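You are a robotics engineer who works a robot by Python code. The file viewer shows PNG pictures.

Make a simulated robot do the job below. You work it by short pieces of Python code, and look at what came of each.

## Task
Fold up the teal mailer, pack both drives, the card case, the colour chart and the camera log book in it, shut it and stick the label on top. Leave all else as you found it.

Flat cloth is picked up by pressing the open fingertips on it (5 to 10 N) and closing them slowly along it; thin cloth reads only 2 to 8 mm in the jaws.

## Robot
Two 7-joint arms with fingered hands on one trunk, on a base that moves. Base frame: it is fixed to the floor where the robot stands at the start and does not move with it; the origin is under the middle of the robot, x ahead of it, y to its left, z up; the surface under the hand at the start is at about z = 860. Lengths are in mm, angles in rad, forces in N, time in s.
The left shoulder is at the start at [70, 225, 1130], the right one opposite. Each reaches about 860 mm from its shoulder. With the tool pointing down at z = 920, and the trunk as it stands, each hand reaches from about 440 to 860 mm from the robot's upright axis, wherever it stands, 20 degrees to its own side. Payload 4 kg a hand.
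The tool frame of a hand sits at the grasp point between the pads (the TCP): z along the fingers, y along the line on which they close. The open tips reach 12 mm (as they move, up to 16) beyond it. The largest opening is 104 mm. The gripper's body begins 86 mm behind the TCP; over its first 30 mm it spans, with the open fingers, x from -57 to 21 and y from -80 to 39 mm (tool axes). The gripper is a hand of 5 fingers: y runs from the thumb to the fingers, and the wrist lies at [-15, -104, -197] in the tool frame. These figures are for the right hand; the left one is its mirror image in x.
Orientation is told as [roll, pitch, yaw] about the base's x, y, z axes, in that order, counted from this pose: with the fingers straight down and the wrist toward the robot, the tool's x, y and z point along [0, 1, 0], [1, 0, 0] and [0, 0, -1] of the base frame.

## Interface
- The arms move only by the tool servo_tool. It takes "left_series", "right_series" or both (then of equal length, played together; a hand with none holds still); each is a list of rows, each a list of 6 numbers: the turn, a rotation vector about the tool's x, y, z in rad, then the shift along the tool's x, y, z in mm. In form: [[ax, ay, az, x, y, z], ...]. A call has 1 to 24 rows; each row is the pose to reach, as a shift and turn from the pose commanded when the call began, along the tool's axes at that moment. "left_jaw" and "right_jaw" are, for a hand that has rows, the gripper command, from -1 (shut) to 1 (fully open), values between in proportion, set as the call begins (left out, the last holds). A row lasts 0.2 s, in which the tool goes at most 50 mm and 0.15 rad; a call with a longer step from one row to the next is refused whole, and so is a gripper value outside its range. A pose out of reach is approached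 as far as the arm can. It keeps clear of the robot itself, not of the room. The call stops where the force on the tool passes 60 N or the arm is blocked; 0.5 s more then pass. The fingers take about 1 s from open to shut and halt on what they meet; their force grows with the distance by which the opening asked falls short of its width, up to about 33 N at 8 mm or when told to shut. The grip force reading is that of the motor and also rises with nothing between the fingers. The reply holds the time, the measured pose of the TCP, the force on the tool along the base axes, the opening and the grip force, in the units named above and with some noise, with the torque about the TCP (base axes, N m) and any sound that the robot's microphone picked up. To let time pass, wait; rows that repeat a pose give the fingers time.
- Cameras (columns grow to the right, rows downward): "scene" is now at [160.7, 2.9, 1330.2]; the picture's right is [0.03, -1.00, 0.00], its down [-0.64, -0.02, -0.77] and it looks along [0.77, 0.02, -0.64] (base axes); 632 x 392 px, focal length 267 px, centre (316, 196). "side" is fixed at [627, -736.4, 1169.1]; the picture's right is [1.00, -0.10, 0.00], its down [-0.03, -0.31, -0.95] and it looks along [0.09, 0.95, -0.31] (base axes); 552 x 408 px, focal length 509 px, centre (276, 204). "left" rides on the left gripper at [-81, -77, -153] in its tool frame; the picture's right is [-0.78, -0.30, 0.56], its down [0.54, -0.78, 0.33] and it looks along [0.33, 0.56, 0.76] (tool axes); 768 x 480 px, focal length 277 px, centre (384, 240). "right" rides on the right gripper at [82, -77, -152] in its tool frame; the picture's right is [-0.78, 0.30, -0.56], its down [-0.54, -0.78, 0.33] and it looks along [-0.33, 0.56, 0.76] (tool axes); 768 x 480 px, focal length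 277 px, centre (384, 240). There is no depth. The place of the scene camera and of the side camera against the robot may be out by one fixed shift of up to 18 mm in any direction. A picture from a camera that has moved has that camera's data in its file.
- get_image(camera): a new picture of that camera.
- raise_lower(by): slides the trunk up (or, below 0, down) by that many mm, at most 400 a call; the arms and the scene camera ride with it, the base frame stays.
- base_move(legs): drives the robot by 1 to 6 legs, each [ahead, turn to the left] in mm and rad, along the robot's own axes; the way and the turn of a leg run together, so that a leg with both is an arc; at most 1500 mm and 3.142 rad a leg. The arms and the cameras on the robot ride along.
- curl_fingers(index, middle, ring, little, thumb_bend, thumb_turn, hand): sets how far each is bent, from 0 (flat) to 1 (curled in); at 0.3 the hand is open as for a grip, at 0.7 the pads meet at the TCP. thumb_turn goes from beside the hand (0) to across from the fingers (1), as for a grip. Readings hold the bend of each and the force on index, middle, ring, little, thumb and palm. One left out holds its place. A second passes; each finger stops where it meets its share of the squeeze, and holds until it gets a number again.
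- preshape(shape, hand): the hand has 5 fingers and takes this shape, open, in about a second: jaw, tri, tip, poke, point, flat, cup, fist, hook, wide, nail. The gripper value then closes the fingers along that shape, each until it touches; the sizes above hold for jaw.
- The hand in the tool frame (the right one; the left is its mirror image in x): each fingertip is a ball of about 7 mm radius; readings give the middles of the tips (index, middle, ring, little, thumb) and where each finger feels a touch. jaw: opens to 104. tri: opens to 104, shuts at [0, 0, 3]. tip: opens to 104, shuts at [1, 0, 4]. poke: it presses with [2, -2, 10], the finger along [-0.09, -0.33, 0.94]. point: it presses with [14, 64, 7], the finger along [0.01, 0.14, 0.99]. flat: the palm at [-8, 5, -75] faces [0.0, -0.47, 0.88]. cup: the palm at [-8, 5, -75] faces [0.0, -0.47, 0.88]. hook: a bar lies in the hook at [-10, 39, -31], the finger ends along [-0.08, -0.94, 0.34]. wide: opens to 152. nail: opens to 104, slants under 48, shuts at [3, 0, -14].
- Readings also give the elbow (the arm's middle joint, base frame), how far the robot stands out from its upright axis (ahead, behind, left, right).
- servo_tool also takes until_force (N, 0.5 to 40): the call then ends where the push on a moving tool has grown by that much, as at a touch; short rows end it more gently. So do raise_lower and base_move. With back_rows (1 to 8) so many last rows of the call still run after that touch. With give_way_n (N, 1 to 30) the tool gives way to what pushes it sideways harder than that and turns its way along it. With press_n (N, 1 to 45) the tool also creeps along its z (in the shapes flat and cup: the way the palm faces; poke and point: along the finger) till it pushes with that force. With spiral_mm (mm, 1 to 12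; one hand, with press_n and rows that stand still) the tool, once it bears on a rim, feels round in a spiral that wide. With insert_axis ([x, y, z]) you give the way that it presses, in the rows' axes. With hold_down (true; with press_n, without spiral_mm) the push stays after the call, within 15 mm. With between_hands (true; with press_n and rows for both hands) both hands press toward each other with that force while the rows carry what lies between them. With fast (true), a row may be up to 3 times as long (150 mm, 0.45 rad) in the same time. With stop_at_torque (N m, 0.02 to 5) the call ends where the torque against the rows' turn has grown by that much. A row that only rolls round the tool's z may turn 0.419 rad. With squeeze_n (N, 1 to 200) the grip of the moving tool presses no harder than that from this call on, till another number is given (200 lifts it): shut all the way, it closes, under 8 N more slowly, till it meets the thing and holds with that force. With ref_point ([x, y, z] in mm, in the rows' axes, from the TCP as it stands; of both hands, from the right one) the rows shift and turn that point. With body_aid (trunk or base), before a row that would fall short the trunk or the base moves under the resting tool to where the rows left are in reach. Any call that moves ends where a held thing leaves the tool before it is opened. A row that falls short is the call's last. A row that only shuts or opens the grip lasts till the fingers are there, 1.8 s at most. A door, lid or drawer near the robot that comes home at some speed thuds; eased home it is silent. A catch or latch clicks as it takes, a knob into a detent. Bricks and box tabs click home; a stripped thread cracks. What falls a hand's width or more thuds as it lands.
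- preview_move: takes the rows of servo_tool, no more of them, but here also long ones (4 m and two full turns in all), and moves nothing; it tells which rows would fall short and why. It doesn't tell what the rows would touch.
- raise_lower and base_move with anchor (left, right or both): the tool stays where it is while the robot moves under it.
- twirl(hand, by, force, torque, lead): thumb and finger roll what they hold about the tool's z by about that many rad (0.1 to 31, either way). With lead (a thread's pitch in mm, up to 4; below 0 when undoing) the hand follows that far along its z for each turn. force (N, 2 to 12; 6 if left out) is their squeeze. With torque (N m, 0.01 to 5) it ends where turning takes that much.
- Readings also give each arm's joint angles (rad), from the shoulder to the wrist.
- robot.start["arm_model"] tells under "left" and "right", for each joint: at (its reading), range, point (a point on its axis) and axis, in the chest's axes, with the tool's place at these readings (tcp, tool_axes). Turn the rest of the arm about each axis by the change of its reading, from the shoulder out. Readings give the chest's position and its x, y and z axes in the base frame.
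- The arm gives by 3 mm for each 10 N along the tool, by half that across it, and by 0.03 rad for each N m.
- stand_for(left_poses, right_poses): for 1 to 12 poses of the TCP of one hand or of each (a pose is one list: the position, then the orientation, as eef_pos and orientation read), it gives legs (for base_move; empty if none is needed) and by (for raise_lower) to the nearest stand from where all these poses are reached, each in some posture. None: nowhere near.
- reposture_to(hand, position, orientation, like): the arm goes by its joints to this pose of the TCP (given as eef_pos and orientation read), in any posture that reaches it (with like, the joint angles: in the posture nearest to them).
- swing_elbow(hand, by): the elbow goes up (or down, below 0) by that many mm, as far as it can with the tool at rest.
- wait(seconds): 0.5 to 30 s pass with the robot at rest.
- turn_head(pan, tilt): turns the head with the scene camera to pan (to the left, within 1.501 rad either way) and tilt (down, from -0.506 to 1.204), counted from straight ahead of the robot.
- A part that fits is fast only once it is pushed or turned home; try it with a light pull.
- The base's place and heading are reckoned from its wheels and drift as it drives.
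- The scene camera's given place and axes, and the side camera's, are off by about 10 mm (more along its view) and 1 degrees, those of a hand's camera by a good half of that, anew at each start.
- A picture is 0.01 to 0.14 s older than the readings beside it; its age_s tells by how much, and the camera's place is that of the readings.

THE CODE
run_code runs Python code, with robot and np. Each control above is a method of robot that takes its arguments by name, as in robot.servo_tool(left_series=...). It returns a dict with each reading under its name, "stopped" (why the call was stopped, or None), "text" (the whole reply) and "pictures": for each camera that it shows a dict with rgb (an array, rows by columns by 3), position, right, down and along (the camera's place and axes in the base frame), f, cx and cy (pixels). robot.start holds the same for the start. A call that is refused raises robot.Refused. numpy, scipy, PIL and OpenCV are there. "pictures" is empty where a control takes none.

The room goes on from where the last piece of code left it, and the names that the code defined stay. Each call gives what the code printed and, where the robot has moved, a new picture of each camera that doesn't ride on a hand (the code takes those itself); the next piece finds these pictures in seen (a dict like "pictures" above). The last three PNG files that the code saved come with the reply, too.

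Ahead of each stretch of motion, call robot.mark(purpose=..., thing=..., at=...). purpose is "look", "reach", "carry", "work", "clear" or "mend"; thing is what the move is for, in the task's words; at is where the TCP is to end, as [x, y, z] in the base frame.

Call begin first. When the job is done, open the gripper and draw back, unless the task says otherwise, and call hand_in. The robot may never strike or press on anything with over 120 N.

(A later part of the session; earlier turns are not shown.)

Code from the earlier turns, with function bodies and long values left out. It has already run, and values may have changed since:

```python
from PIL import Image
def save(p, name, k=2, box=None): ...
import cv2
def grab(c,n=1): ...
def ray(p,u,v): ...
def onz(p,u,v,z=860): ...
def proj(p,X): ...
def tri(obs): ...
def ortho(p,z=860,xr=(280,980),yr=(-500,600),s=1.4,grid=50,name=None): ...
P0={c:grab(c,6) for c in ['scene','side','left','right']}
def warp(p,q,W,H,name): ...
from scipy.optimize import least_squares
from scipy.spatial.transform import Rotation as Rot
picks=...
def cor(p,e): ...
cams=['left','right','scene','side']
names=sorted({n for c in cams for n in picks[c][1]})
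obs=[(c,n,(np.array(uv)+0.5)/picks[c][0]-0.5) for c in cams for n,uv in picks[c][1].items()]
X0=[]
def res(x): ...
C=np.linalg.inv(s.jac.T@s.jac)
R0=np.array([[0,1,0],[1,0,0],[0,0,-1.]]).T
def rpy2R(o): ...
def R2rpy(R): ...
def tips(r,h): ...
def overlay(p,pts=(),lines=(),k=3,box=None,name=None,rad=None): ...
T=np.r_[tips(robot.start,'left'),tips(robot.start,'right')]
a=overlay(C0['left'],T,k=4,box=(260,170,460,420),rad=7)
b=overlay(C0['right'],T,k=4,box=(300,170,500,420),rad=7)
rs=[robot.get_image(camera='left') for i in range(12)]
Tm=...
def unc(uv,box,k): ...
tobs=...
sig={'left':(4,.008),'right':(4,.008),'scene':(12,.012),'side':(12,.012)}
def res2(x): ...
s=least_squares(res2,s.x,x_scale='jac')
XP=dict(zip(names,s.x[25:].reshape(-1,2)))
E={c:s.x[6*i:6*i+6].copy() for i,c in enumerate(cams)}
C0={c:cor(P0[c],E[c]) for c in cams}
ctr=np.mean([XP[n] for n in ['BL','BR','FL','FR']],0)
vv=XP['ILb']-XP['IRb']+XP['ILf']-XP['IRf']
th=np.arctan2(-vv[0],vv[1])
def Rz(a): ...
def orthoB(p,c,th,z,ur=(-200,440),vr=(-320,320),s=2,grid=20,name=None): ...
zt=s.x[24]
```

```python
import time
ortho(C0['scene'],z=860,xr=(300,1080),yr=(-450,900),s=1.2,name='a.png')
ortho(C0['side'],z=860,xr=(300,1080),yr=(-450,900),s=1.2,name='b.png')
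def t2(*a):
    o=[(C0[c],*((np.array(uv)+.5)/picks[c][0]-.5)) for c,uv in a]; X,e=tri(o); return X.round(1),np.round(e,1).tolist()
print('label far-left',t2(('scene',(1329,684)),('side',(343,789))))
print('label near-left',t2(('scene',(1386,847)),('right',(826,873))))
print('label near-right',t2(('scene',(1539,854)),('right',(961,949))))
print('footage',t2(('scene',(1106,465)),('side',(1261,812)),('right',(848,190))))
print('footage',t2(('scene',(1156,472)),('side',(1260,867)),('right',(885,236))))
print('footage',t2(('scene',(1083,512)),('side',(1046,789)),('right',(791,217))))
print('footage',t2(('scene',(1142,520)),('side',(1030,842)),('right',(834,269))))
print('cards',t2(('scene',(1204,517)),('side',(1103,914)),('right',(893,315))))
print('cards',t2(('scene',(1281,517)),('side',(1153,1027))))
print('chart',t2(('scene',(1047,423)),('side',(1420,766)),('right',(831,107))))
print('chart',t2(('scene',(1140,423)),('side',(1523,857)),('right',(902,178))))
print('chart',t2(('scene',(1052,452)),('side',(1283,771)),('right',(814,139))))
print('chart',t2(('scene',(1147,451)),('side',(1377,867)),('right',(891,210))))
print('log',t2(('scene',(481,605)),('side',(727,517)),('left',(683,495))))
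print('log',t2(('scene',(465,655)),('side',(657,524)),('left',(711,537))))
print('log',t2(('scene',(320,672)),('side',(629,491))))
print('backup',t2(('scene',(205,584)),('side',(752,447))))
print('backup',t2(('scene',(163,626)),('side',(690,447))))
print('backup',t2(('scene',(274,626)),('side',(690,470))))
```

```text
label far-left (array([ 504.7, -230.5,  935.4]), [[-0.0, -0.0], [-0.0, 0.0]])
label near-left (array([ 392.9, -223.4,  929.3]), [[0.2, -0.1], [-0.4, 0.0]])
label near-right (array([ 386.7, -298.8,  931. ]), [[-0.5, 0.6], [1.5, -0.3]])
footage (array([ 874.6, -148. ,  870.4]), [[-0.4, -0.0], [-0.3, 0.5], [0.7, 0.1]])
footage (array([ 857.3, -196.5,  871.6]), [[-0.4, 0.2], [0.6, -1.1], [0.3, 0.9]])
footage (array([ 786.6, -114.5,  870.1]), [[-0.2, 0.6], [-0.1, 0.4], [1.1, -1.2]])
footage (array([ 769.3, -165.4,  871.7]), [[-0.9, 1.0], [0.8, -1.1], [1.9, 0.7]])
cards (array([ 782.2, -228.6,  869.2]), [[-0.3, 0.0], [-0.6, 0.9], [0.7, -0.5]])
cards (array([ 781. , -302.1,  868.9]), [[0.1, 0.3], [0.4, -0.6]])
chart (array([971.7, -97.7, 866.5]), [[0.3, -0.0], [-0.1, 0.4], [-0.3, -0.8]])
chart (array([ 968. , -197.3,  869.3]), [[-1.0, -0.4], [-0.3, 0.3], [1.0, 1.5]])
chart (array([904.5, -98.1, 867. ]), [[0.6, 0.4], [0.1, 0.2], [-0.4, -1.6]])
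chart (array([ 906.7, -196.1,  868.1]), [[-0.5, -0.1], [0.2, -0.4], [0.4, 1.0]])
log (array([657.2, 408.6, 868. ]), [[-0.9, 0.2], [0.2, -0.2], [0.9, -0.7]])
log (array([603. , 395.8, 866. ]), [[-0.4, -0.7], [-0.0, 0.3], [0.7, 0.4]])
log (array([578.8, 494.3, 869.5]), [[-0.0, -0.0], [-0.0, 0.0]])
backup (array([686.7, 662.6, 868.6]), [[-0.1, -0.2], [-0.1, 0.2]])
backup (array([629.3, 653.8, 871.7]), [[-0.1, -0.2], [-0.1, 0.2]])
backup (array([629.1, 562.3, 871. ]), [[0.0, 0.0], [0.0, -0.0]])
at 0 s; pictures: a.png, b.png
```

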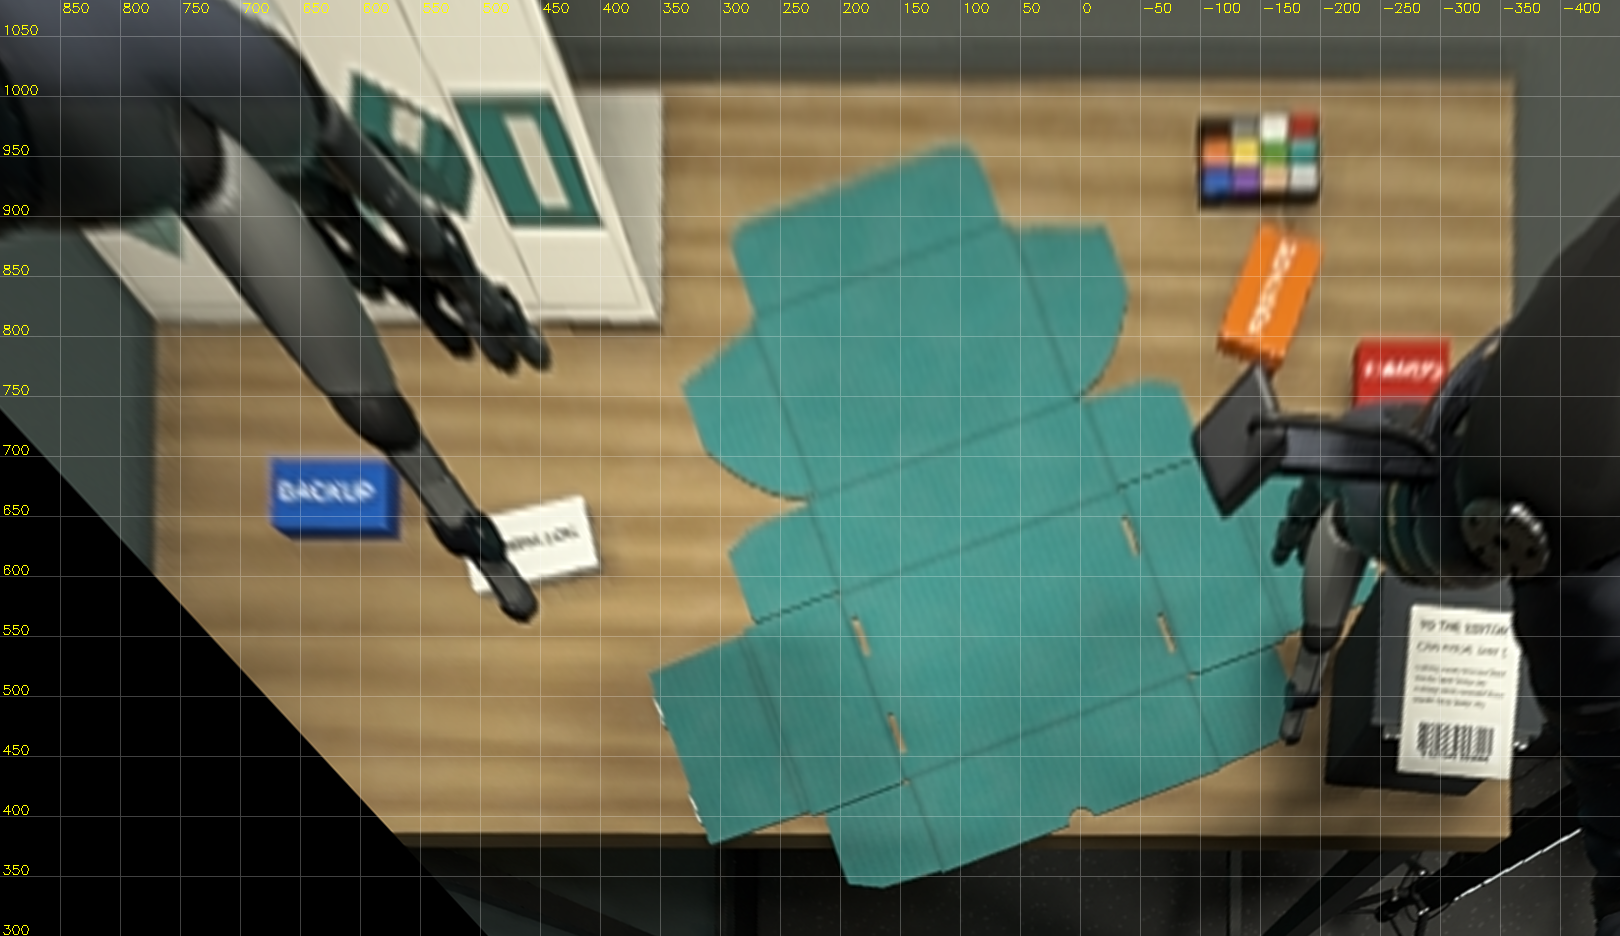

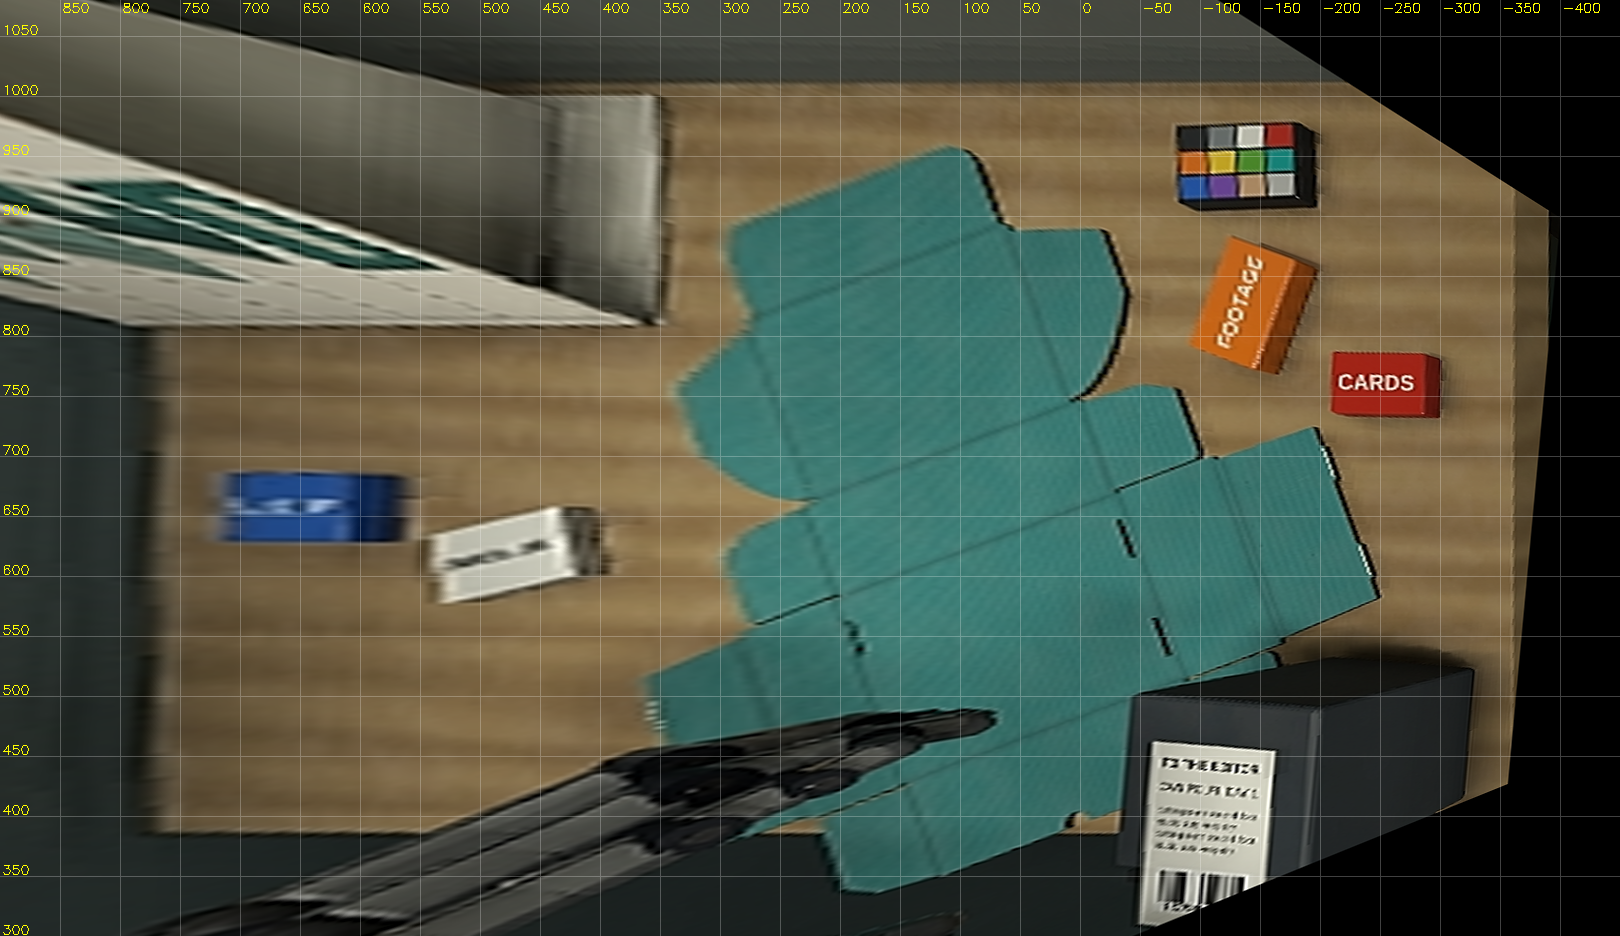

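```python
AM=robot.start['arm_model']
def rodr(a,t):
    K=np.array([[0,-a[2],a[1]],[a[2],0,-a[0]],[-a[1],a[0],0]]); return np.eye(3)+np.sin(t)*K+(1-np.cos(t))*K@K
AMn={h:dict(at=np.array(AM[h]['at']),rg=np.array(AM[h]['range']),pt=np.array(AM[h]['point']),ax=np.array(AM[h]['axis'])/np.linalg.norm(AM[h]['axis'],axis=1)[:,None],tcp=np.array(AM[h]['tcp']),R=Rot.from_matrix(np.array(AM[h]['tool_axes']).T).as_matrix()) for h in AM}
def fk(h,q):
    m=AMn[h];R=np.eye(3);t=np.zeros(3);pts=[];axs=[]
    for i in range(7):
        pts.append(R@m['pt'][i]+t);axs.append(R@m['ax'][i])
        Ri=rodr(m['ax'][i],q[i]-m['at'][i]); t=t+R@(m['pt'][i]-Ri@m['pt'][i]); R=R@Ri
    return R@m['tcp']+t,R@m['R'],np.array(pts),np.array(axs)
def ik(h,p,R,q0,it=60,center=0.15):
    m=AMn[h];q=np.array(q0,float);lo,hi=m['rg'].T;mid=(lo+hi)/2;hw=(hi-lo)/2
    for k in range(it):
        pp,RR,pts,axs=fk(h,q)
        e=np.r_[(p-pp)/300,Rot.from_matrix(R@RR.T).as_rotvec()]
        J=np.r_[np.cross(axs,pp-pts).T/300,axs.T]
        w=np.ones(7)
        for rep in range(3):
            Jw=J*w; Ji=Jw.T@np.linalg.inv(Jw@Jw.T+1e-3*np.eye(6))
            g=-((q-mid)/hw)**5*(center if k<it-10 else 0)*w
            dq=Ji@e+(g-Ji@Jw@g)
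            bad=((q<=lo+1e-6)&(dq<0))|((q>=hi-1e-6)&(dq>0))
            if not bad.any(): break
            w[bad]=0
        dq*=min(1,0.3/(np.abs(dq).max()+1e-9)); q=np.clip(q+dq,lo,hi)
    pp,RR,pts,axs=fk(h,q)
    return q,np.linalg.norm(p-pp)+300*np.linalg.norm(Rot.from_matrix(R@RR.T).as_rotvec()),np.minimum(q-lo,hi-q).min(),pts
D=np.radians
def ori(yaw=0,pitch=0,roll=0):
    # degrees; pitch>0: fingers point forward, roll>0: fingers point to the left
    return Rz(D(yaw))@Rot.from_euler('y',-D(pitch)).as_matrix()@Rot.from_euler('x',D(roll)).as_matrix()@R0
BP=dict(c=ctr.copy(),th=th)
def B(u,v,z=0): return Rz(BP['th'])@np.array([u,v,0.])+[BP['c'][0],BP['c'][1],860+z]
def toB(X): return (np.array(X)-[BP['c'][0],BP['c'][1],860])@Rz(BP['th'])
def oB(yaw=0,pitch=0,roll=0): return ori(yaw+np.degrees(BP['th']),pitch,roll)
def test(h,p,R,dz=0,bx=0,by=0,bh=0):
    A=Rz(D(bh)); pc=A.T@(np.array(p)-[bx,by,1129+dz]); q=AMn[h]['at']
    p0,Rs,_,_=fk(h,q); rv=Rot.from_matrix(A.T@R@Rs.T).as_rotvec()
    for f in (.33,.66,1): q,e,mg,pts=ik(h,p0+(pc-p0)*f,Rot.from_rotvec(rv*f).as_matrix()@Rs,q,it=40)
    return q,e,mg,pts@A.T+[bx,by,1129+dz]
cands=[('left','thumb front p25',B(-150,100,5),oB(0,25)),('left','finger front p45',B(-195,100,-30),oB(0,45)),('left','front end',B(-60,100,60),oB(0,20)),
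('right','hold',B(20,-60,10),oB(0)),('left','hold',B(20,60,10),oB(0)),('left','side scoop',B(0,300,10),oB(-90,20)),('left','side pinch',B(0,120,30),oB(-90,0)),('left','side top',B(0,120,170),oB(-90,20)),
('right','side scoop',B(0,-300,10),oB(90,20)),('right','side pinch',B(0,-120,30),oB(90,0)),('right','side top',B(0,-120,170),oB(90,20)),
('right','side scoop in',B(0,-300,10),oB(-90,-10)),('right','side pinch in',B(0,-120,30),oB(-90,0)),('left','R pinch in',B(0,-120,30),oB(-90,0)),
('left','wing scoop',B(260,190,10),oB(-90,20)),('right','wing scoop',B(260,-190,10),oB(90,20)),('left','tuck scoop',B(400,0,10),oB(0,-10)),('right','lid top',B(90,0,330),oB(0,20))]
for st in [(0,0,0,0),(150,0,0,0),(280,0,0,0),(200,100,0,20),(200,-100,-20,20)]:
    print('dz,bx,by,heading',st)
    for h,n,p,R in cands:
        q,e,mg,pts=test(h,p,R,*st); print('  %-5s %-17s err %5.1f margin %.2f'%(h,n,e,mg),q.round(1),'elbow',pts[3].round(),'wrist',pts[5].round())
```

```text
0.30 [ 1.   0.4 -0.5  0.3  1.7 -1.4 -1.7] elbow [ 338.  356. 1136.] wrist [ 622.  446. 1048.]
  right wing scoop        err 285.3 margin 0.30 [ 1.1  0.  -0.8  0.3  1.6 -1.5 -1.8] elbow [ 376. -227. 1154.] wrist [ 674. -183. 1081.]
  left  tuck scoop        err 200.2 margin 0.04 [ 1.2 -0.  -1.3  0.1  0.9 -0.8  0.6] elbow [ 382.  195. 1175.] wrist [ 676.  182. 1074.]
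  right lid top           err   0.0 margin 0.62 [ 1.6  0.2 -1.4  1.6  0.7 -1.2  1.1] elbow [ 396. -278. 1282.] wrist [ 484.   14. 1340.]
dz,bx,by,heading (280, 0, 0, 0)
  left  thumb front p25   err   0.0 margin 0.66 [-0.1  0.3 -1.1  1.6 -1.  -1.3  1.7] elbow [  59.  309. 1089.] wrist [ 202.   48. 1000.]
  left  finger front p45  err   0.0 margin 0.52 [-0.2  0.1 -1.1  1.2 -1.6 -1.4  2.1] elbow [  26.  247. 1082.] wrist [127.  20. 896.]
  left  front end         err   0.0 margin 0.59 [ 0.2  0.5 -1.1  1.8 -0.6 -1.4  1.6] elbow [ 151.  353. 1115.] wrist [ 298.   84. 1070.]
  right hold              err   0.0 margin 0.56 [ 0.7  0.2 -1.3  1.   0.3 -0.7  0.8] elbow [ 297. -259. 1171.] wrist [ 497.  -45. 1067.]
  left  hold              err   0.0 margin 0.77 [ 0.6  0.4 -1.2  1.4  0.1 -1.2  1.5] elbow [ 259.  327. 1158.] wrist [ 445.   95. 1067.]
  left  side scoop        err   0.0 margin 0.76 [ 0.2  0.7 -0.2  1.   1.8 -1.3 -1.8] elbow [ 130.  423. 1151.] wrist [ 402.  496. 1020.]
  left  side pinch        err   0.0 margin 1.05 [ 0.6  0.6 -1.   1.3  1.4 -0.8 -0.9] elbow [ 227.  411. 1185.] wrist [ 486.  270. 1087.]
  left  side top          err   0.0 margin 0.88 [ 0.4  0.8 -0.6  1.6  1.7 -0.9 -1.1] elbow [ 181.  453. 1198.] wrist [ 465.  327. 1180.]
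  right side scoop        err 145.4 margin 0.00 [ 1.   0.2 -0.8  0.   1.7 -1.7 -2.3] elbow [ 358. -279. 1257.] wrist [ 616. -350. 1099.]
  right side pinch        err  22.5 margin 0.00 [ 1.  -0.1 -1.   0.   1.6 -1.3 -2. ] elbow [ 357. -174. 1253.] wrist [ 622. -151. 1093.]
  right side top          err   0.0 margin 0.33 [ 1.1  0.1 -0.8  0.4  1.8 -1.6 -1.9] elbow [ 368. -245. 1267.] wrist [ 663. -208. 1180.]
  right side scoop in     err   0.0 margin 0.25 [ 1.   0.  -1.1  0.3  0.4 -1.1  1.7] elbow [ 347. -218. 1229.] wrist [ 616. -168. 1082.]
  right side pinch in     err   0.0 margin 0.23 [ 0.9 -0.2 -1.3  0.5  0.3 -1.5  2.1] elbow [ 322. -149. 1210.] wrist [ 541.   35. 1087.]
  left  R pinch in        err   0.0 margin 0.39 [ 0.9 -0.  -1.2  0.6  1.4 -0.7 -0.9] elbow [ 329.  202. 1205.] wrist [ 569.   45. 1087.]
  left  wing scoop        err 148.0 margin 0.00 [ 1.   0.3 -0.5  0.   1.7 -1.3 -2. ] elbow [ 344.  317. 1249.] wrist [ 585.  416. 1080.]
  right wing scoop        err 334.4 margin 0.30 [ 1.   0.  -0.8  0.3  1.7 -1.4 -1.8] elbow [ 353. -222. 1239.] wrist [ 636. -171. 1120.]
  left  tuck scoop        err 247.4 margin 0.38 [ 1.1  0.2 -1.6  0.4  0.9 -0.6  1.1] elbow [ 361.  256. 1255.] wrist [ 629.  197. 1111.]
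  right lid top           err   0.0 margin 0.62 [ 1.2  0.2 -1.3  1.6  0.4 -1.1  1.1] elbow [ 379. -276. 1303.] wrist [ 484.   14. 1340.]
dz,bx,by,heading (200, 100, 0, 20)
  left  thumb front p25   err   0.0 margin 0.58 [-0.1  0.3 -1.3  1.9 -1.1 -1.3  1.4] elbow [  22.  301. 1012.] wrist [ 202.   48. 1000.]
  left  finger front p45  err   0.0 margin 0.64 [-0.3  0.3 -1.3  1.5 -1.7 -1.4  1.9] elbow [ -11.  271. 1016.] wrist [127.  20. 896.]
  left  front end         err   0.0 margin 0.43 [ 0.3  0.3 -1.4  2.1 -0.6 -1.6  1.3] elbow [ 149.  353. 1026.] wrist [ 298.   84. 1070.]
  right hold              err   0.0 margin 0.56 [ 0.6  0.8 -1.2  2.   0.2 -1.2  1.3] elbow [ 446. -347. 1122.] wrist [ 497.  -45. 1067.]
  left  hold              err   0.0 margin 0.56 [ 0.8  0.2 -1.5  1.7  0.2 -1.4  1.5] elbow [ 290.  363. 1100.] wrist [ 445.   95. 1067.]
  left  side scoop        err   0.0 margin 0.77 [ 0.3  0.7 -0.5  1.4  1.8 -1.2 -1.6] elbow [ 101.  461. 1088.] wrist [ 402.  496. 1020.]
  left  side pinch        err   0.0 margin 0.87 [ 0.8  0.5 -1.2  1.6  1.3 -1.  -0.7] elbow [ 232.  447. 1119.] wrist [ 486.  270. 1087.]
  left  side top          err   0.0 margin 0.65 [ 0.7  0.7 -0.9  1.9  1.6 -1.  -0.8] elbow [ 197.  477. 1131.] wrist [ 465.  327. 1180.]
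  right side scoop        err   0.0 margin 0.37 [ 0.5  0.8 -0.5  0.8  1.9 -1.6 -2. ] elbow [ 437. -370. 1133.] wrist [ 726. -377. 1020.]
  right side pinch        err   0.0 margin 0.88 [ 0.6  0.9 -1.   1.6  1.6 -1.1 -1.2] elbow [ 449. -383. 1159.] wrist [ 642. -151. 1087.]
  right side top          err   0.0 margin 0.72 [ 0.4  1.  -0.5  1.7  2.  -1.3 -1.3] elbow [ 426. -408. 1164.] wrist [ 663. -208. 1180.]
  right side scoop in     err   0.0 margin 0.44 [ 0.6  1.  -1.1  1.7  0.7 -1.6  2.3] elbow [ 444. -406. 1184.] wrist [ 616. -168. 1082.]
  right side pinch in     err   0.0 margin 0.07 [ 1.   0.6 -1.6  1.7  0.8 -1.9  2.8] elbow [ 524. -264. 1172.] wrist [ 541.   35. 1087.]
  left  R pinch in        err   0.0 margin 0.27 [ 0.9 -0.1 -1.4  1.1  1.2 -0.8 -0.5] elbow [ 357.  266. 1139.] wrist [ 569.   45. 1087.]
  left  wing scoop        err  83.8 margin 0.30 [ 1.   0.1 -0.7  0.3  1.7 -1.3 -1.8] elbow [ 344.  360. 1161.] wrist [ 620.  444. 1045.]
  right wing scoop        err 121.6 margin 0.00 [ 1.1  0.3 -0.7  0.   1.7 -1.6 -2.1] elbow [ 549. -173. 1207.] wrist [ 830. -179. 1075.]
  left  tuck scoop        err 206.4 margin 0.16 [ 1.1 -0.2 -1.5  0.3  0.8 -0.9  0.9] elbow [ 389.  241. 1191.] wrist [ 671.  182. 1075.]
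  right lid top           err   0.0 margin 0.27 [ 1.6  0.7 -1.5  2.2  0.6 -1.5  1.5] elbow [ 558. -288. 1327.] wrist [ 484.   14. 1340.]
dz,bx,by,heading (200, -100, -20, 20)
  left  thumb front p25   err   0.0 margin 0.55 [ 0.4  0.1 -1.3  1.6 -0.6 -1.3  1.5] elbow [  14.  292. 1033.] wrist [ 202.   48. 1000.]
  left  finger front p45  err   0.0 margin 0.49 [ 0.2  0.1 -1.3  1.3 -1.3 -1.2  1.8] elbow [ -61.  242. 1003.] wrist [127.  20. 896.]
  left  front end         err   0.0 margin 0.54 [ 0.8  0.1 -1.4  1.5 -0.2 -1.3  1.4] elbow [  99.  320. 1097.] wrist [ 298.   84. 1070.]
  right hold              err   0.0 margin 0.94 [ 0.8  0.5 -1.1  1.2  0.5 -0.9  0.8] elbow [ 301. -277. 1135.] wrist [ 497.  -45. 1067.]
  left  hold              err   0.0 margin 0.16 [ 1.  -0.2 -1.4  0.6  0.4 -0.9  1.1] elbow [ 177.  217. 1166.] wrist [ 445.   95. 1067.]
  left  side scoop        err  23.3 margin 0.00 [ 1.1  0.1 -0.7  0.   1.7 -1.4 -2. ] elbow [ 154.  348. 1184.] wrist [ 386.  484. 1029.]
  left  side pinch        err  10.9 margin 0.00 [ 1.2 -0.2 -1.   0.   1.6 -1.1 -1.6] elbow [ 198.  230. 1214.] wrist [ 481.  265. 1090.]
  left  side top          err   0.0 margin 0.54 [ 1.1  0.1 -0.8  0.8  1.7 -1.2 -1.3] elbow [ 155.  345. 1181.] wrist [ 465.  327. 1180.]
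  right side scoop        err 143.2 margin 0.00 [ 1.1  0.6 -0.6  0.   1.6 -1.8 -2.2] elbow [ 348. -272. 1219.] wrist [ 623. -351. 1099.]
  right side pinch        err   9.5 margin 0.01 [ 1.2  0.3 -0.8  0.   1.6 -1.4 -2. ] elbow [ 349. -167. 1213.] wrist [ 634. -151. 1090.]
  right side top          err   0.0 margin 0.28 [ 1.2  0.4 -0.7  0.3  1.8 -1.7 -1.8] elbow [ 358. -229. 1232.] wrist [ 663. -208. 1180.]
  right side scoop in     err   0.0 margin 0.53 [ 1.   0.5 -1.   0.6  0.6 -1.3  1.7] elbow [ 334. -253. 1179.] wrist [ 616. -168. 1082.]
  right side pinch in     err   0.0 margin 0.36 [ 1.1  0.3 -1.3  0.8  0.6 -1.6  2.1] elbow [ 334. -179. 1175.] wrist [ 541.   35. 1087.]
  left  R pinch in        err 121.6 margin 0.00 [ 1.2 -0.4 -1.7  0.3  2.1 -0.7 -1.1] elbow [ 194.  170. 1211.] wrist [ 470.   74. 1104.]
  left  wing scoop        err 276.0 margin 0.30 [ 1.   0.  -0.7  0.3  1.6 -1.2 -1.7] elbow [ 167.  305. 1174.] wrist [ 457.  358. 1078.]
  right wing scoop        err 321.2 margin 0.30 [ 1.1  0.4 -0.6  0.3  1.6 -1.5 -1.8] elbow [ 347. -212. 1200.] wrist [ 645. -170. 1123.]
  left  tuck scoop        err 420.6 margin 0.20 [ 1.1 -0.2 -1.6  0.3  0.8 -0.8  0.9] elbow [ 192.  234. 1198.] wrist [ 476.  186. 1083.]
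  right lid top           err   0.0 margin 0.85 [ 1.3  0.6 -1.2  1.5  0.6 -1.2  0.9] elbow [ 363. -264. 1272.] wrist [ 484.   14. 1340.]
at 0 s; pictures: none, as the robot has not moved
```

```python
from scipy.interpolate import PchipInterpolator
LAST={'r':robot.start}
CMD={h:(np.array(robot.start[h+'_eef_pos'],float),rpy2R(robot.start[h+'_orientation'])) for h in ['left','right']}
def meas(h,r=None):
    r=r or LAST['r']; return np.array(r[h+'_eef_pos'],float),rpy2R(r[h+'_orientation'])
def rows(h,poses):
    p0,Rr=CMD[h]
    return [[*map(float,Rot.from_matrix(Rr.T@R).as_rotvec()),*map(float,Rr.T@(np.array(p)-p0))] for p,R in poses]
def prev(**kw):
    try:
        r=robot.preview_move(**{h+'_series':rows(h,v) for h,v in kw.items()}); return r['text']
    except robot.Refused as e: return 'REFUSED '+str(e)
for dz in (0,100,160,220):
    print(dz,[(n,round(test(h,p,R,dz)[1]),round(test(h,p,R,dz)[2],2)) for h,n,p,R in cands[:8]])
print(prev(left=[(B(-200,100,60),oB(0,30)),(B(-140,100,5),oB(0,30))]))
print(prev(left=[(B(-200,100,60),oB(-20,30)),(B(-140,100,5),oB(-20,30))]))
print(prev(left=[(B(-200,100,60),oB(-40,25)),(B(-140,100,5),oB(-40,25))]))
print(prev(right=[(B(20,-60,60),oB(0)),(B(20,-60,12),oB(0))]))
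```

```text
0 [('thumb front p25', 0, np.float64(0.0)), ('finger front p45', 112, np.float64(0.0)), ('front end', 0, np.float64(0.09)), ('hold', 0, np.float64(0.77)), ('hold', 0, np.float64(0.44)), ('side scoop', 0, np.float64(0.69)), ('side pinch', 0, np.float64(0.68)), ('side top', 0, np.float64(0.64))]
100 [('thumb front p25', 0, np.float64(0.0)), ('finger front p45', 0, np.float64(0.57)), ('front end', 0, np.float64(0.06)), ('hold', 0, np.float64(0.74)), ('hold', 0, np.float64(0.48)), ('side scoop', 0, np.float64(0.75)), ('side pinch', 0, np.float64(0.77)), ('side top', 0, np.float64(0.64))]
160 [('thumb front p25', 0, np.float64(0.45)), ('finger front p45', 0, np.float64(0.58)), ('front end', 0, np.float64(0.24)), ('hold', 0, np.float64(0.7)), ('hold', 0, np.float64(0.55)), ('side scoop', 0, np.float64(0.77)), ('side pinch', 0, np.float64(0.87)), ('side top', 0, np.float64(0.68))]
220 [('thumb front p25', 0, np.float64(0.56)), ('finger front p45', 0, np.float64(0.58)), ('front end', 0, np.float64(0.42)), ('hold', 0, np.float64(0.64)), ('hold', 0, np.float64(0.66)), ('side scoop', 0, np.float64(0.77)), ('side pinch', 0, np.float64(1.0)), ('side top', 0, np.float64(0.77))]
left hand would fall short: row 1, 2 (row 1: joint 4 at its end (1 is at the shoulder); short by 198.0 mm and 0.471 rad; another posture of the arm reaches the last pose; with body_aid the robot looks for a place from which the rows are in reach)
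left fingertips at the last pose, as now bent (base frame): [[435.0, 112.0, 892.0], [431.0, 128.0, 891.0], [424.0, 143.0, 895.0], [407.0, 153.0, 910.0], [338.0, 82.0, 834.0]]
left hand would fall short: row 1, 2 (row 1: joint 4 at its end (1 is at the shoulder); short by 198.0 mm and 0.401 rad; the last pose is in reach with the trunk moved by 50.0 mm; with body_aid the robot looks for a place from which the rows are in reach)
left fingertips at the last pose, as now bent (base frame): [[436.0, 93.0, 892.0], [438.0, 110.0, 892.0], [436.0, 127.0, 895.0], [424.0, 142.0, 910.0], [335.0, 99.0, 834.0]]
left hand would fall short: row 1, 2 (row 1: joint 4 at its end (1 is at the shoulder); short by 191.0 mm and 0.401 rad; the last pose is in reach with the trunk moved by 50.0 mm; with body_aid the robot looks for a place from which the rows are in reach)
left fingertips at the last pose, as now bent (base frame): [[433.0, 75.0, 887.0], [440.0, 91.0, 887.0], [445.0, 107.0, 891.0], [440.0, 125.0, 907.0], [335.0, 117.0, 839.0]]
every row is in reach
right fingertips at the last pose, as now bent (base frame): [[642.0, 31.0, 870.0], [649.0, 15.0, 869.0], [655.0, -1.0, 873.0], [658.0, -16.0, 892.0], [534.0, -16.0, 870.0]]
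at 0 s; pictures: scene, side
```

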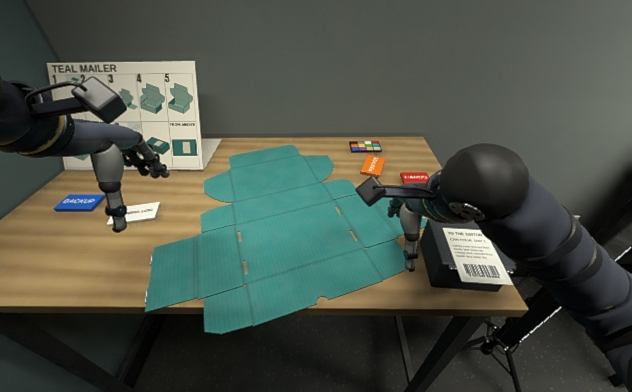

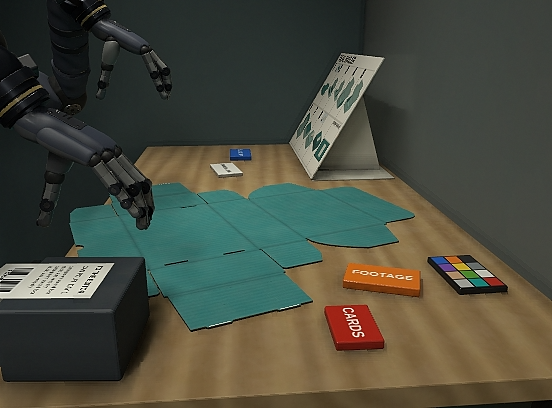

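```python
np.set_printoptions(suppress=True,precision=2,linewidth=160)
LOG=[]
def rep(r,hs=('left','right')):
    print('t',r.get('time_s'),'stopped:',r['stopped'])
    for h in hs:
        p,R=meas(h,r)
        print(h[0].upper(),'B',toB(p).round(1),'rpy',np.degrees(r[h+'_orientation']).round(1),'F(B)',(np.array(r[h+'_wrist_force'])@Rz(BP['th'])).round(1),'gap',r[h+'_finger_gap'],'ff',r[h+'_finger forces'],'q',np.round(r[h+'_joint angles'],1))
    std=('time_s','left_','right_','trunk travel','robot x','stands out','chest','head pan')
    for l in r['text'].split('\n'):
        if l.strip() and (not l.startswith(std) or 'touch' in l or 'mean' in l): print('  >',l[:300])
def upd(r,sync=()):
    LAST['r']=r; LOG.append({k:v for k,v in r.items() if k!='pictures'})
    for h in sync: CMD[h]=meas(h,r)
    return r
def interp(start,wps,v=180,w=0.6,n=None,ease=True):
    # smooth rows (0.2 s each) from start through the waypoints
    P=[start]+list(wps); ts=[0]; q=[np.zeros(3)]
    for a,b in zip(P[:-1],P[1:]):
        ts.append(ts[-1]+max(np.linalg.norm(np.array(b[0])-a[0])/v,np.linalg.norm(Rot.from_matrix(b[1]@a[1].T).as_rotvec())/w,1e-3))
    ts=np.array(ts); Rm=P[len(P)//2][1]
    Y=np.array([np.r_[p,Rot.from_matrix(R@Rm.T).as_rotvec()] for p,R in P])
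    f=PchipInterpolator(ts,Y,axis=0)
    N=n or max(1,int(np.ceil(ts[-1]/0.2*(1.15 if ease else 1))))
    while True:
        s_=np.arange(1,N+1)/N
        if ease: s_=s_-0.5*np.sin(2*np.pi*s_)/(2*np.pi)
        out=[(y[:3],Rot.from_rotvec(y[3:]).as_matrix()@Rm) for y in f(s_*ts[-1])]
        Q=[start]+out
        if all(np.linalg.norm(b[0]-a[0])<48 and np.linalg.norm(Rot.from_matrix(b[1]@a[1].T).as_rotvec())<0.145 for a,b in zip(Q[:-1],Q[1:])): return out
        N+=1
def plan(v=180,w=0.6,n=None,ease=True,**hw):
    N=n or 1
    for k in range(3):
        out={h:interp(CMD[h],wp,v,w,(N if (k or n) else None),ease) for h,wp in hw.items()}
        N=max(len(o) for o in out.values())
        if all(len(o)==N for o in out.values()): break
    return out
def run(pl,quiet=False,**kw):
    N=len(next(iter(pl.values()))); k=int(np.ceil(N/24)); cuts=np.linspace(0,N,k+1).round().astype(int)
    for a,b in zip(cuts[:-1],cuts[1:]):
        r=robot.servo_tool(**{h+'_series':rows(h,ps[a:b]) for h,ps in pl.items()},**kw); upd(r)
        odd=bool(r['stopped']) or 'press_n' in kw or 'give_way_n' in kw or 'body_aid' in kw
        for h,ps in pl.items():
            p,R=meas(h)
            if odd:
                F=np.array(r[h+'_wrist_force'])@R
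                CMD[h]=(p-(R@(F*[.15,.15,.3]) if np.linalg.norm(F)>2 else 0),R)
            else: CMD[h]=(np.array(ps[b-1][0],float),ps[b-1][1])
            if not odd and np.linalg.norm(p-CMD[h][0])>6: print('!! lag',h,(p-CMD[h][0]).round(1))
        if r['stopped']: break
    if not quiet: rep(r,tuple(pl))
    return r
def pv(pl):
    N=len(next(iter(pl.values()))); idx=np.unique(np.linspace(0,N-1,min(N,24)).round().astype(int))
    t=prev(**{h:[ps[i] for i in idx] for h,ps in pl.items()}); print('\n'.join(l[:330] for l in t.split('\n') if 'fingertips at' not in l)); return t.startswith('every row')
def cam(c,n=2): return cor(grab(c,n),E[c])
robot.mark(purpose='reach',thing='teal mailer',at=[450,262,1063])
r=upd(robot.raise_lower(by=170,anchor='both')); rep(r)
r=upd(robot.preshape(shape='nail',hand='left')); rep(r,['left']); print(r['left_fingertips'],r['left_bend']); print(r['chest position'])
CMD['left']=(meas('left')[0],ori());CMD['right']=(meas('right')[0],ori())
save(cam('left'),'l.png',2)
```

```text
t 3.0 stopped: None
L B [-21.5 230.  202.3] rpy [0.1 0.1 0.1] F(B) [0.4 0.1 0.4] gap 104.0 ff [0.1, 0.0, 0.1, 0.0, 0.1, 0.0] q [ 0.5  1.  -0.4  2.4  0.8 -1.6  0.9]
R B [-147.3 -152.    96.2] rpy [ 0.1  0.1 -0.1] F(B) [ 0.  -0.5 -0.6] gap 103.5 ff [0.1, 0.0, 0.0, 0.0, 0.0, 0.1] q [ 0.5  0.7 -0.9  2.2  0.3 -1.6  1. ]
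t 3.9 stopped: None
L B [-21.5 230.  202.8] rpy [0.1 0.1 0.1] F(B) [ 0.2 -0.5  0.3] gap 103.5 ff [0.1, 0.0, 0.0, 0.1, 0.1, 0.0] q [ 0.5  1.  -0.4  2.4  0.8 -1.6  0.9]
[[-1.4, 58.5, 3.4], [9.3, -3.6, -45.4], [25.0, -6.6, -54.0], [36.0, -9.2, -56.4], [0.6, -58.5, 1.3]] [0.3, 0.92, 0.94, 0.93, 0.3, 0.97]
[0.4, -0.2, 1297.4]
at 4 s; pictures: scene, side, l.png
```

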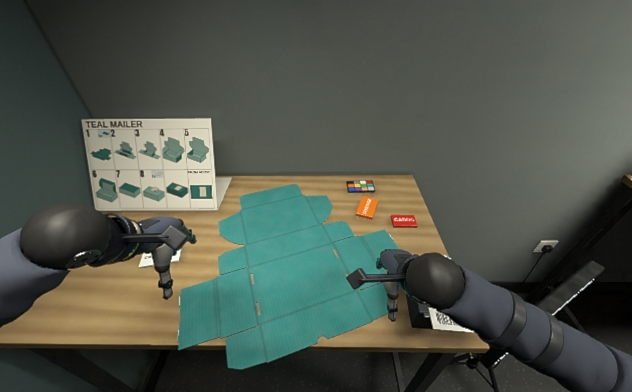

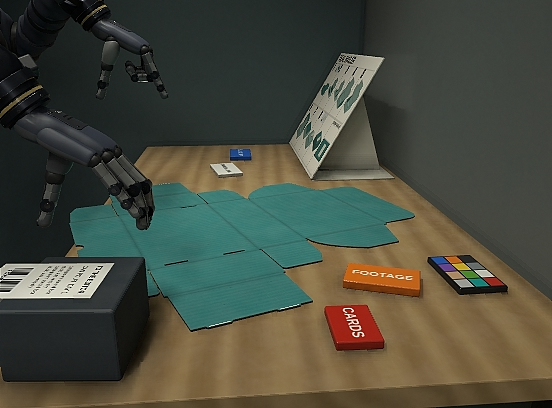

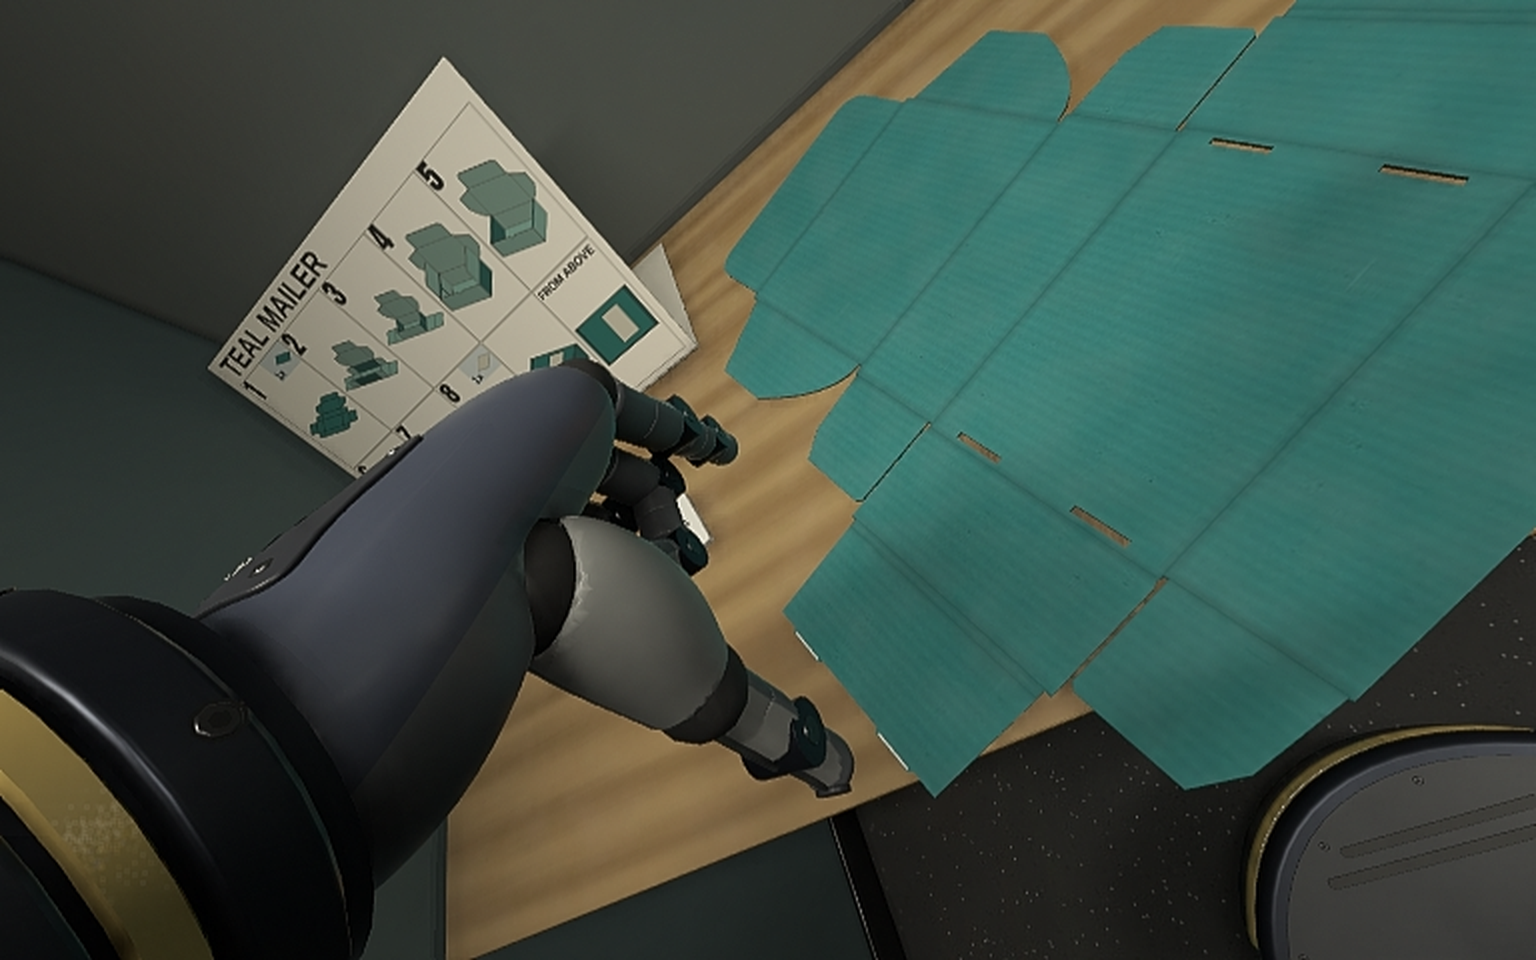

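```python
S=cam('scene',6); save(S,'a.png',10,(75,112,225,215))
KN=np.array([[9,26,-87],[-11,28,-89],[-29,24,-88],[-45,16,-88.]])
def fjoints(k,t,L=(47,28,21)):
    # planar finger from knuckle k to tip t, bent toward the back of the hand
    d=t-k;n=np.linalg.norm(d);e=d/n; o=np.array([0,-e[2],e[1]]);o=o/np.linalg.norm(o); o=-o
    bs=np.linspace(0,1.75,60); ends=np.array([[L[0]+L[1]*np.cos(b)+L[2]*np.cos(1.75*b),L[1]*np.sin(b)+L[2]*np.sin(1.75*b)] for b in bs])
    i=np.argmin(np.abs(np.linalg.norm(ends,axis=1)-n));b=bs[i];a=np.arctan2(ends[i,1],ends[i,0])
    p1=k+L[0]*(np.cos(a)*e+np.sin(a)*o);p2=p1+L[1]*(np.cos(a-b)*e+np.sin(a-b)*o)
    return p1,p2
def caps_tool(h,ft):
    ft=np.array(ft,float).copy(); m=np.array([1 if h=='right' else -1,1,1.]); ft*=m
    C=[('arm',[-15,-68,-148],[-15,-104,-197],44),('wrist',[-15,-104,-197],[-15,-104,-197],52),('cam',[86,-83,-162],[86,-83,-162],31),('brk',[80,-85,-168],[10,-100,-190],13),('thenar',[0,-42,-105],[0,-45,-70],20)]
    for i,nm in enumerate(['ix','md','rg','lt']):
        p1,p2=fjoints(KN[i],ft[i]); C+=[('palm',[-15+(KN[i][0]+18)*.6,-45,-127],KN[i],14),(nm+'1',KN[i],p1,10),(nm+'2',p1,p2,9),(nm+'3',p2,ft[i],7.5)]
    tb=np.array([0,-46,-52.]); tm=(tb+ft[4])/2
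    C+=[('th1',[0,-45,-70],tb,14),('th2',tb,tm,10),('th3',tm,ft[4],8)]
    return [(n,np.array(a)*m,np.array(b)*m,r_) for n,a,b,r_ in C]
def spheres(h,pose,ft=None):
    ft=LAST['r'][h+'_fingertips'] if ft is None else ft
    N=[];X=[];Rr=[]
    for n,a,b,r_ in caps_tool(h,ft):
        for f in np.linspace(0,1,max(1,int(np.linalg.norm(b-a)/(r_*.6))+2)): N.append(n);X.append(a+(b-a)*f);Rr.append(r_)
    return N,np.array(X)@pose[1].T+pose[0],np.array(Rr,float)
def drawhand(p,hp,k=3,box=None,name=None,lines=()):
    if box is None: box=(0,0,p['rgb'].shape[1],p['rgb'].shape[0])
    im=overlay(p,k=k,box=box,lines=lines); M=np.zeros(im.shape[:2],np.uint8)
    for h,pose,ft in hp:
        N,X,Rr=spheres(h,pose,ft)
        for x,r_ in zip(X,Rr):
            d=(x-p['position'])@p['along']
            if d>60: cv2.circle(M,tuple(int(a) for a in (proj(p,x)+.5-np.array(box[:2]))*k),int(r_*p['f']/d*k),255,-1)
    im[cv2.Canny(M,50,100)>0]=(255,60,60)
    if name: Image.fromarray(im).save(name)
    return im
hp=[(h,meas(h),None) for h in ['left','right']]
drawhand(S,hp,k=3,box=(0,150,600,392),name='b.png'); drawhand(cam('side',4),hp,k=5,box=(0,0,240,260),name='c.png')
```

```text
at 4 s; pictures: a.png, b.png, c.png
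```

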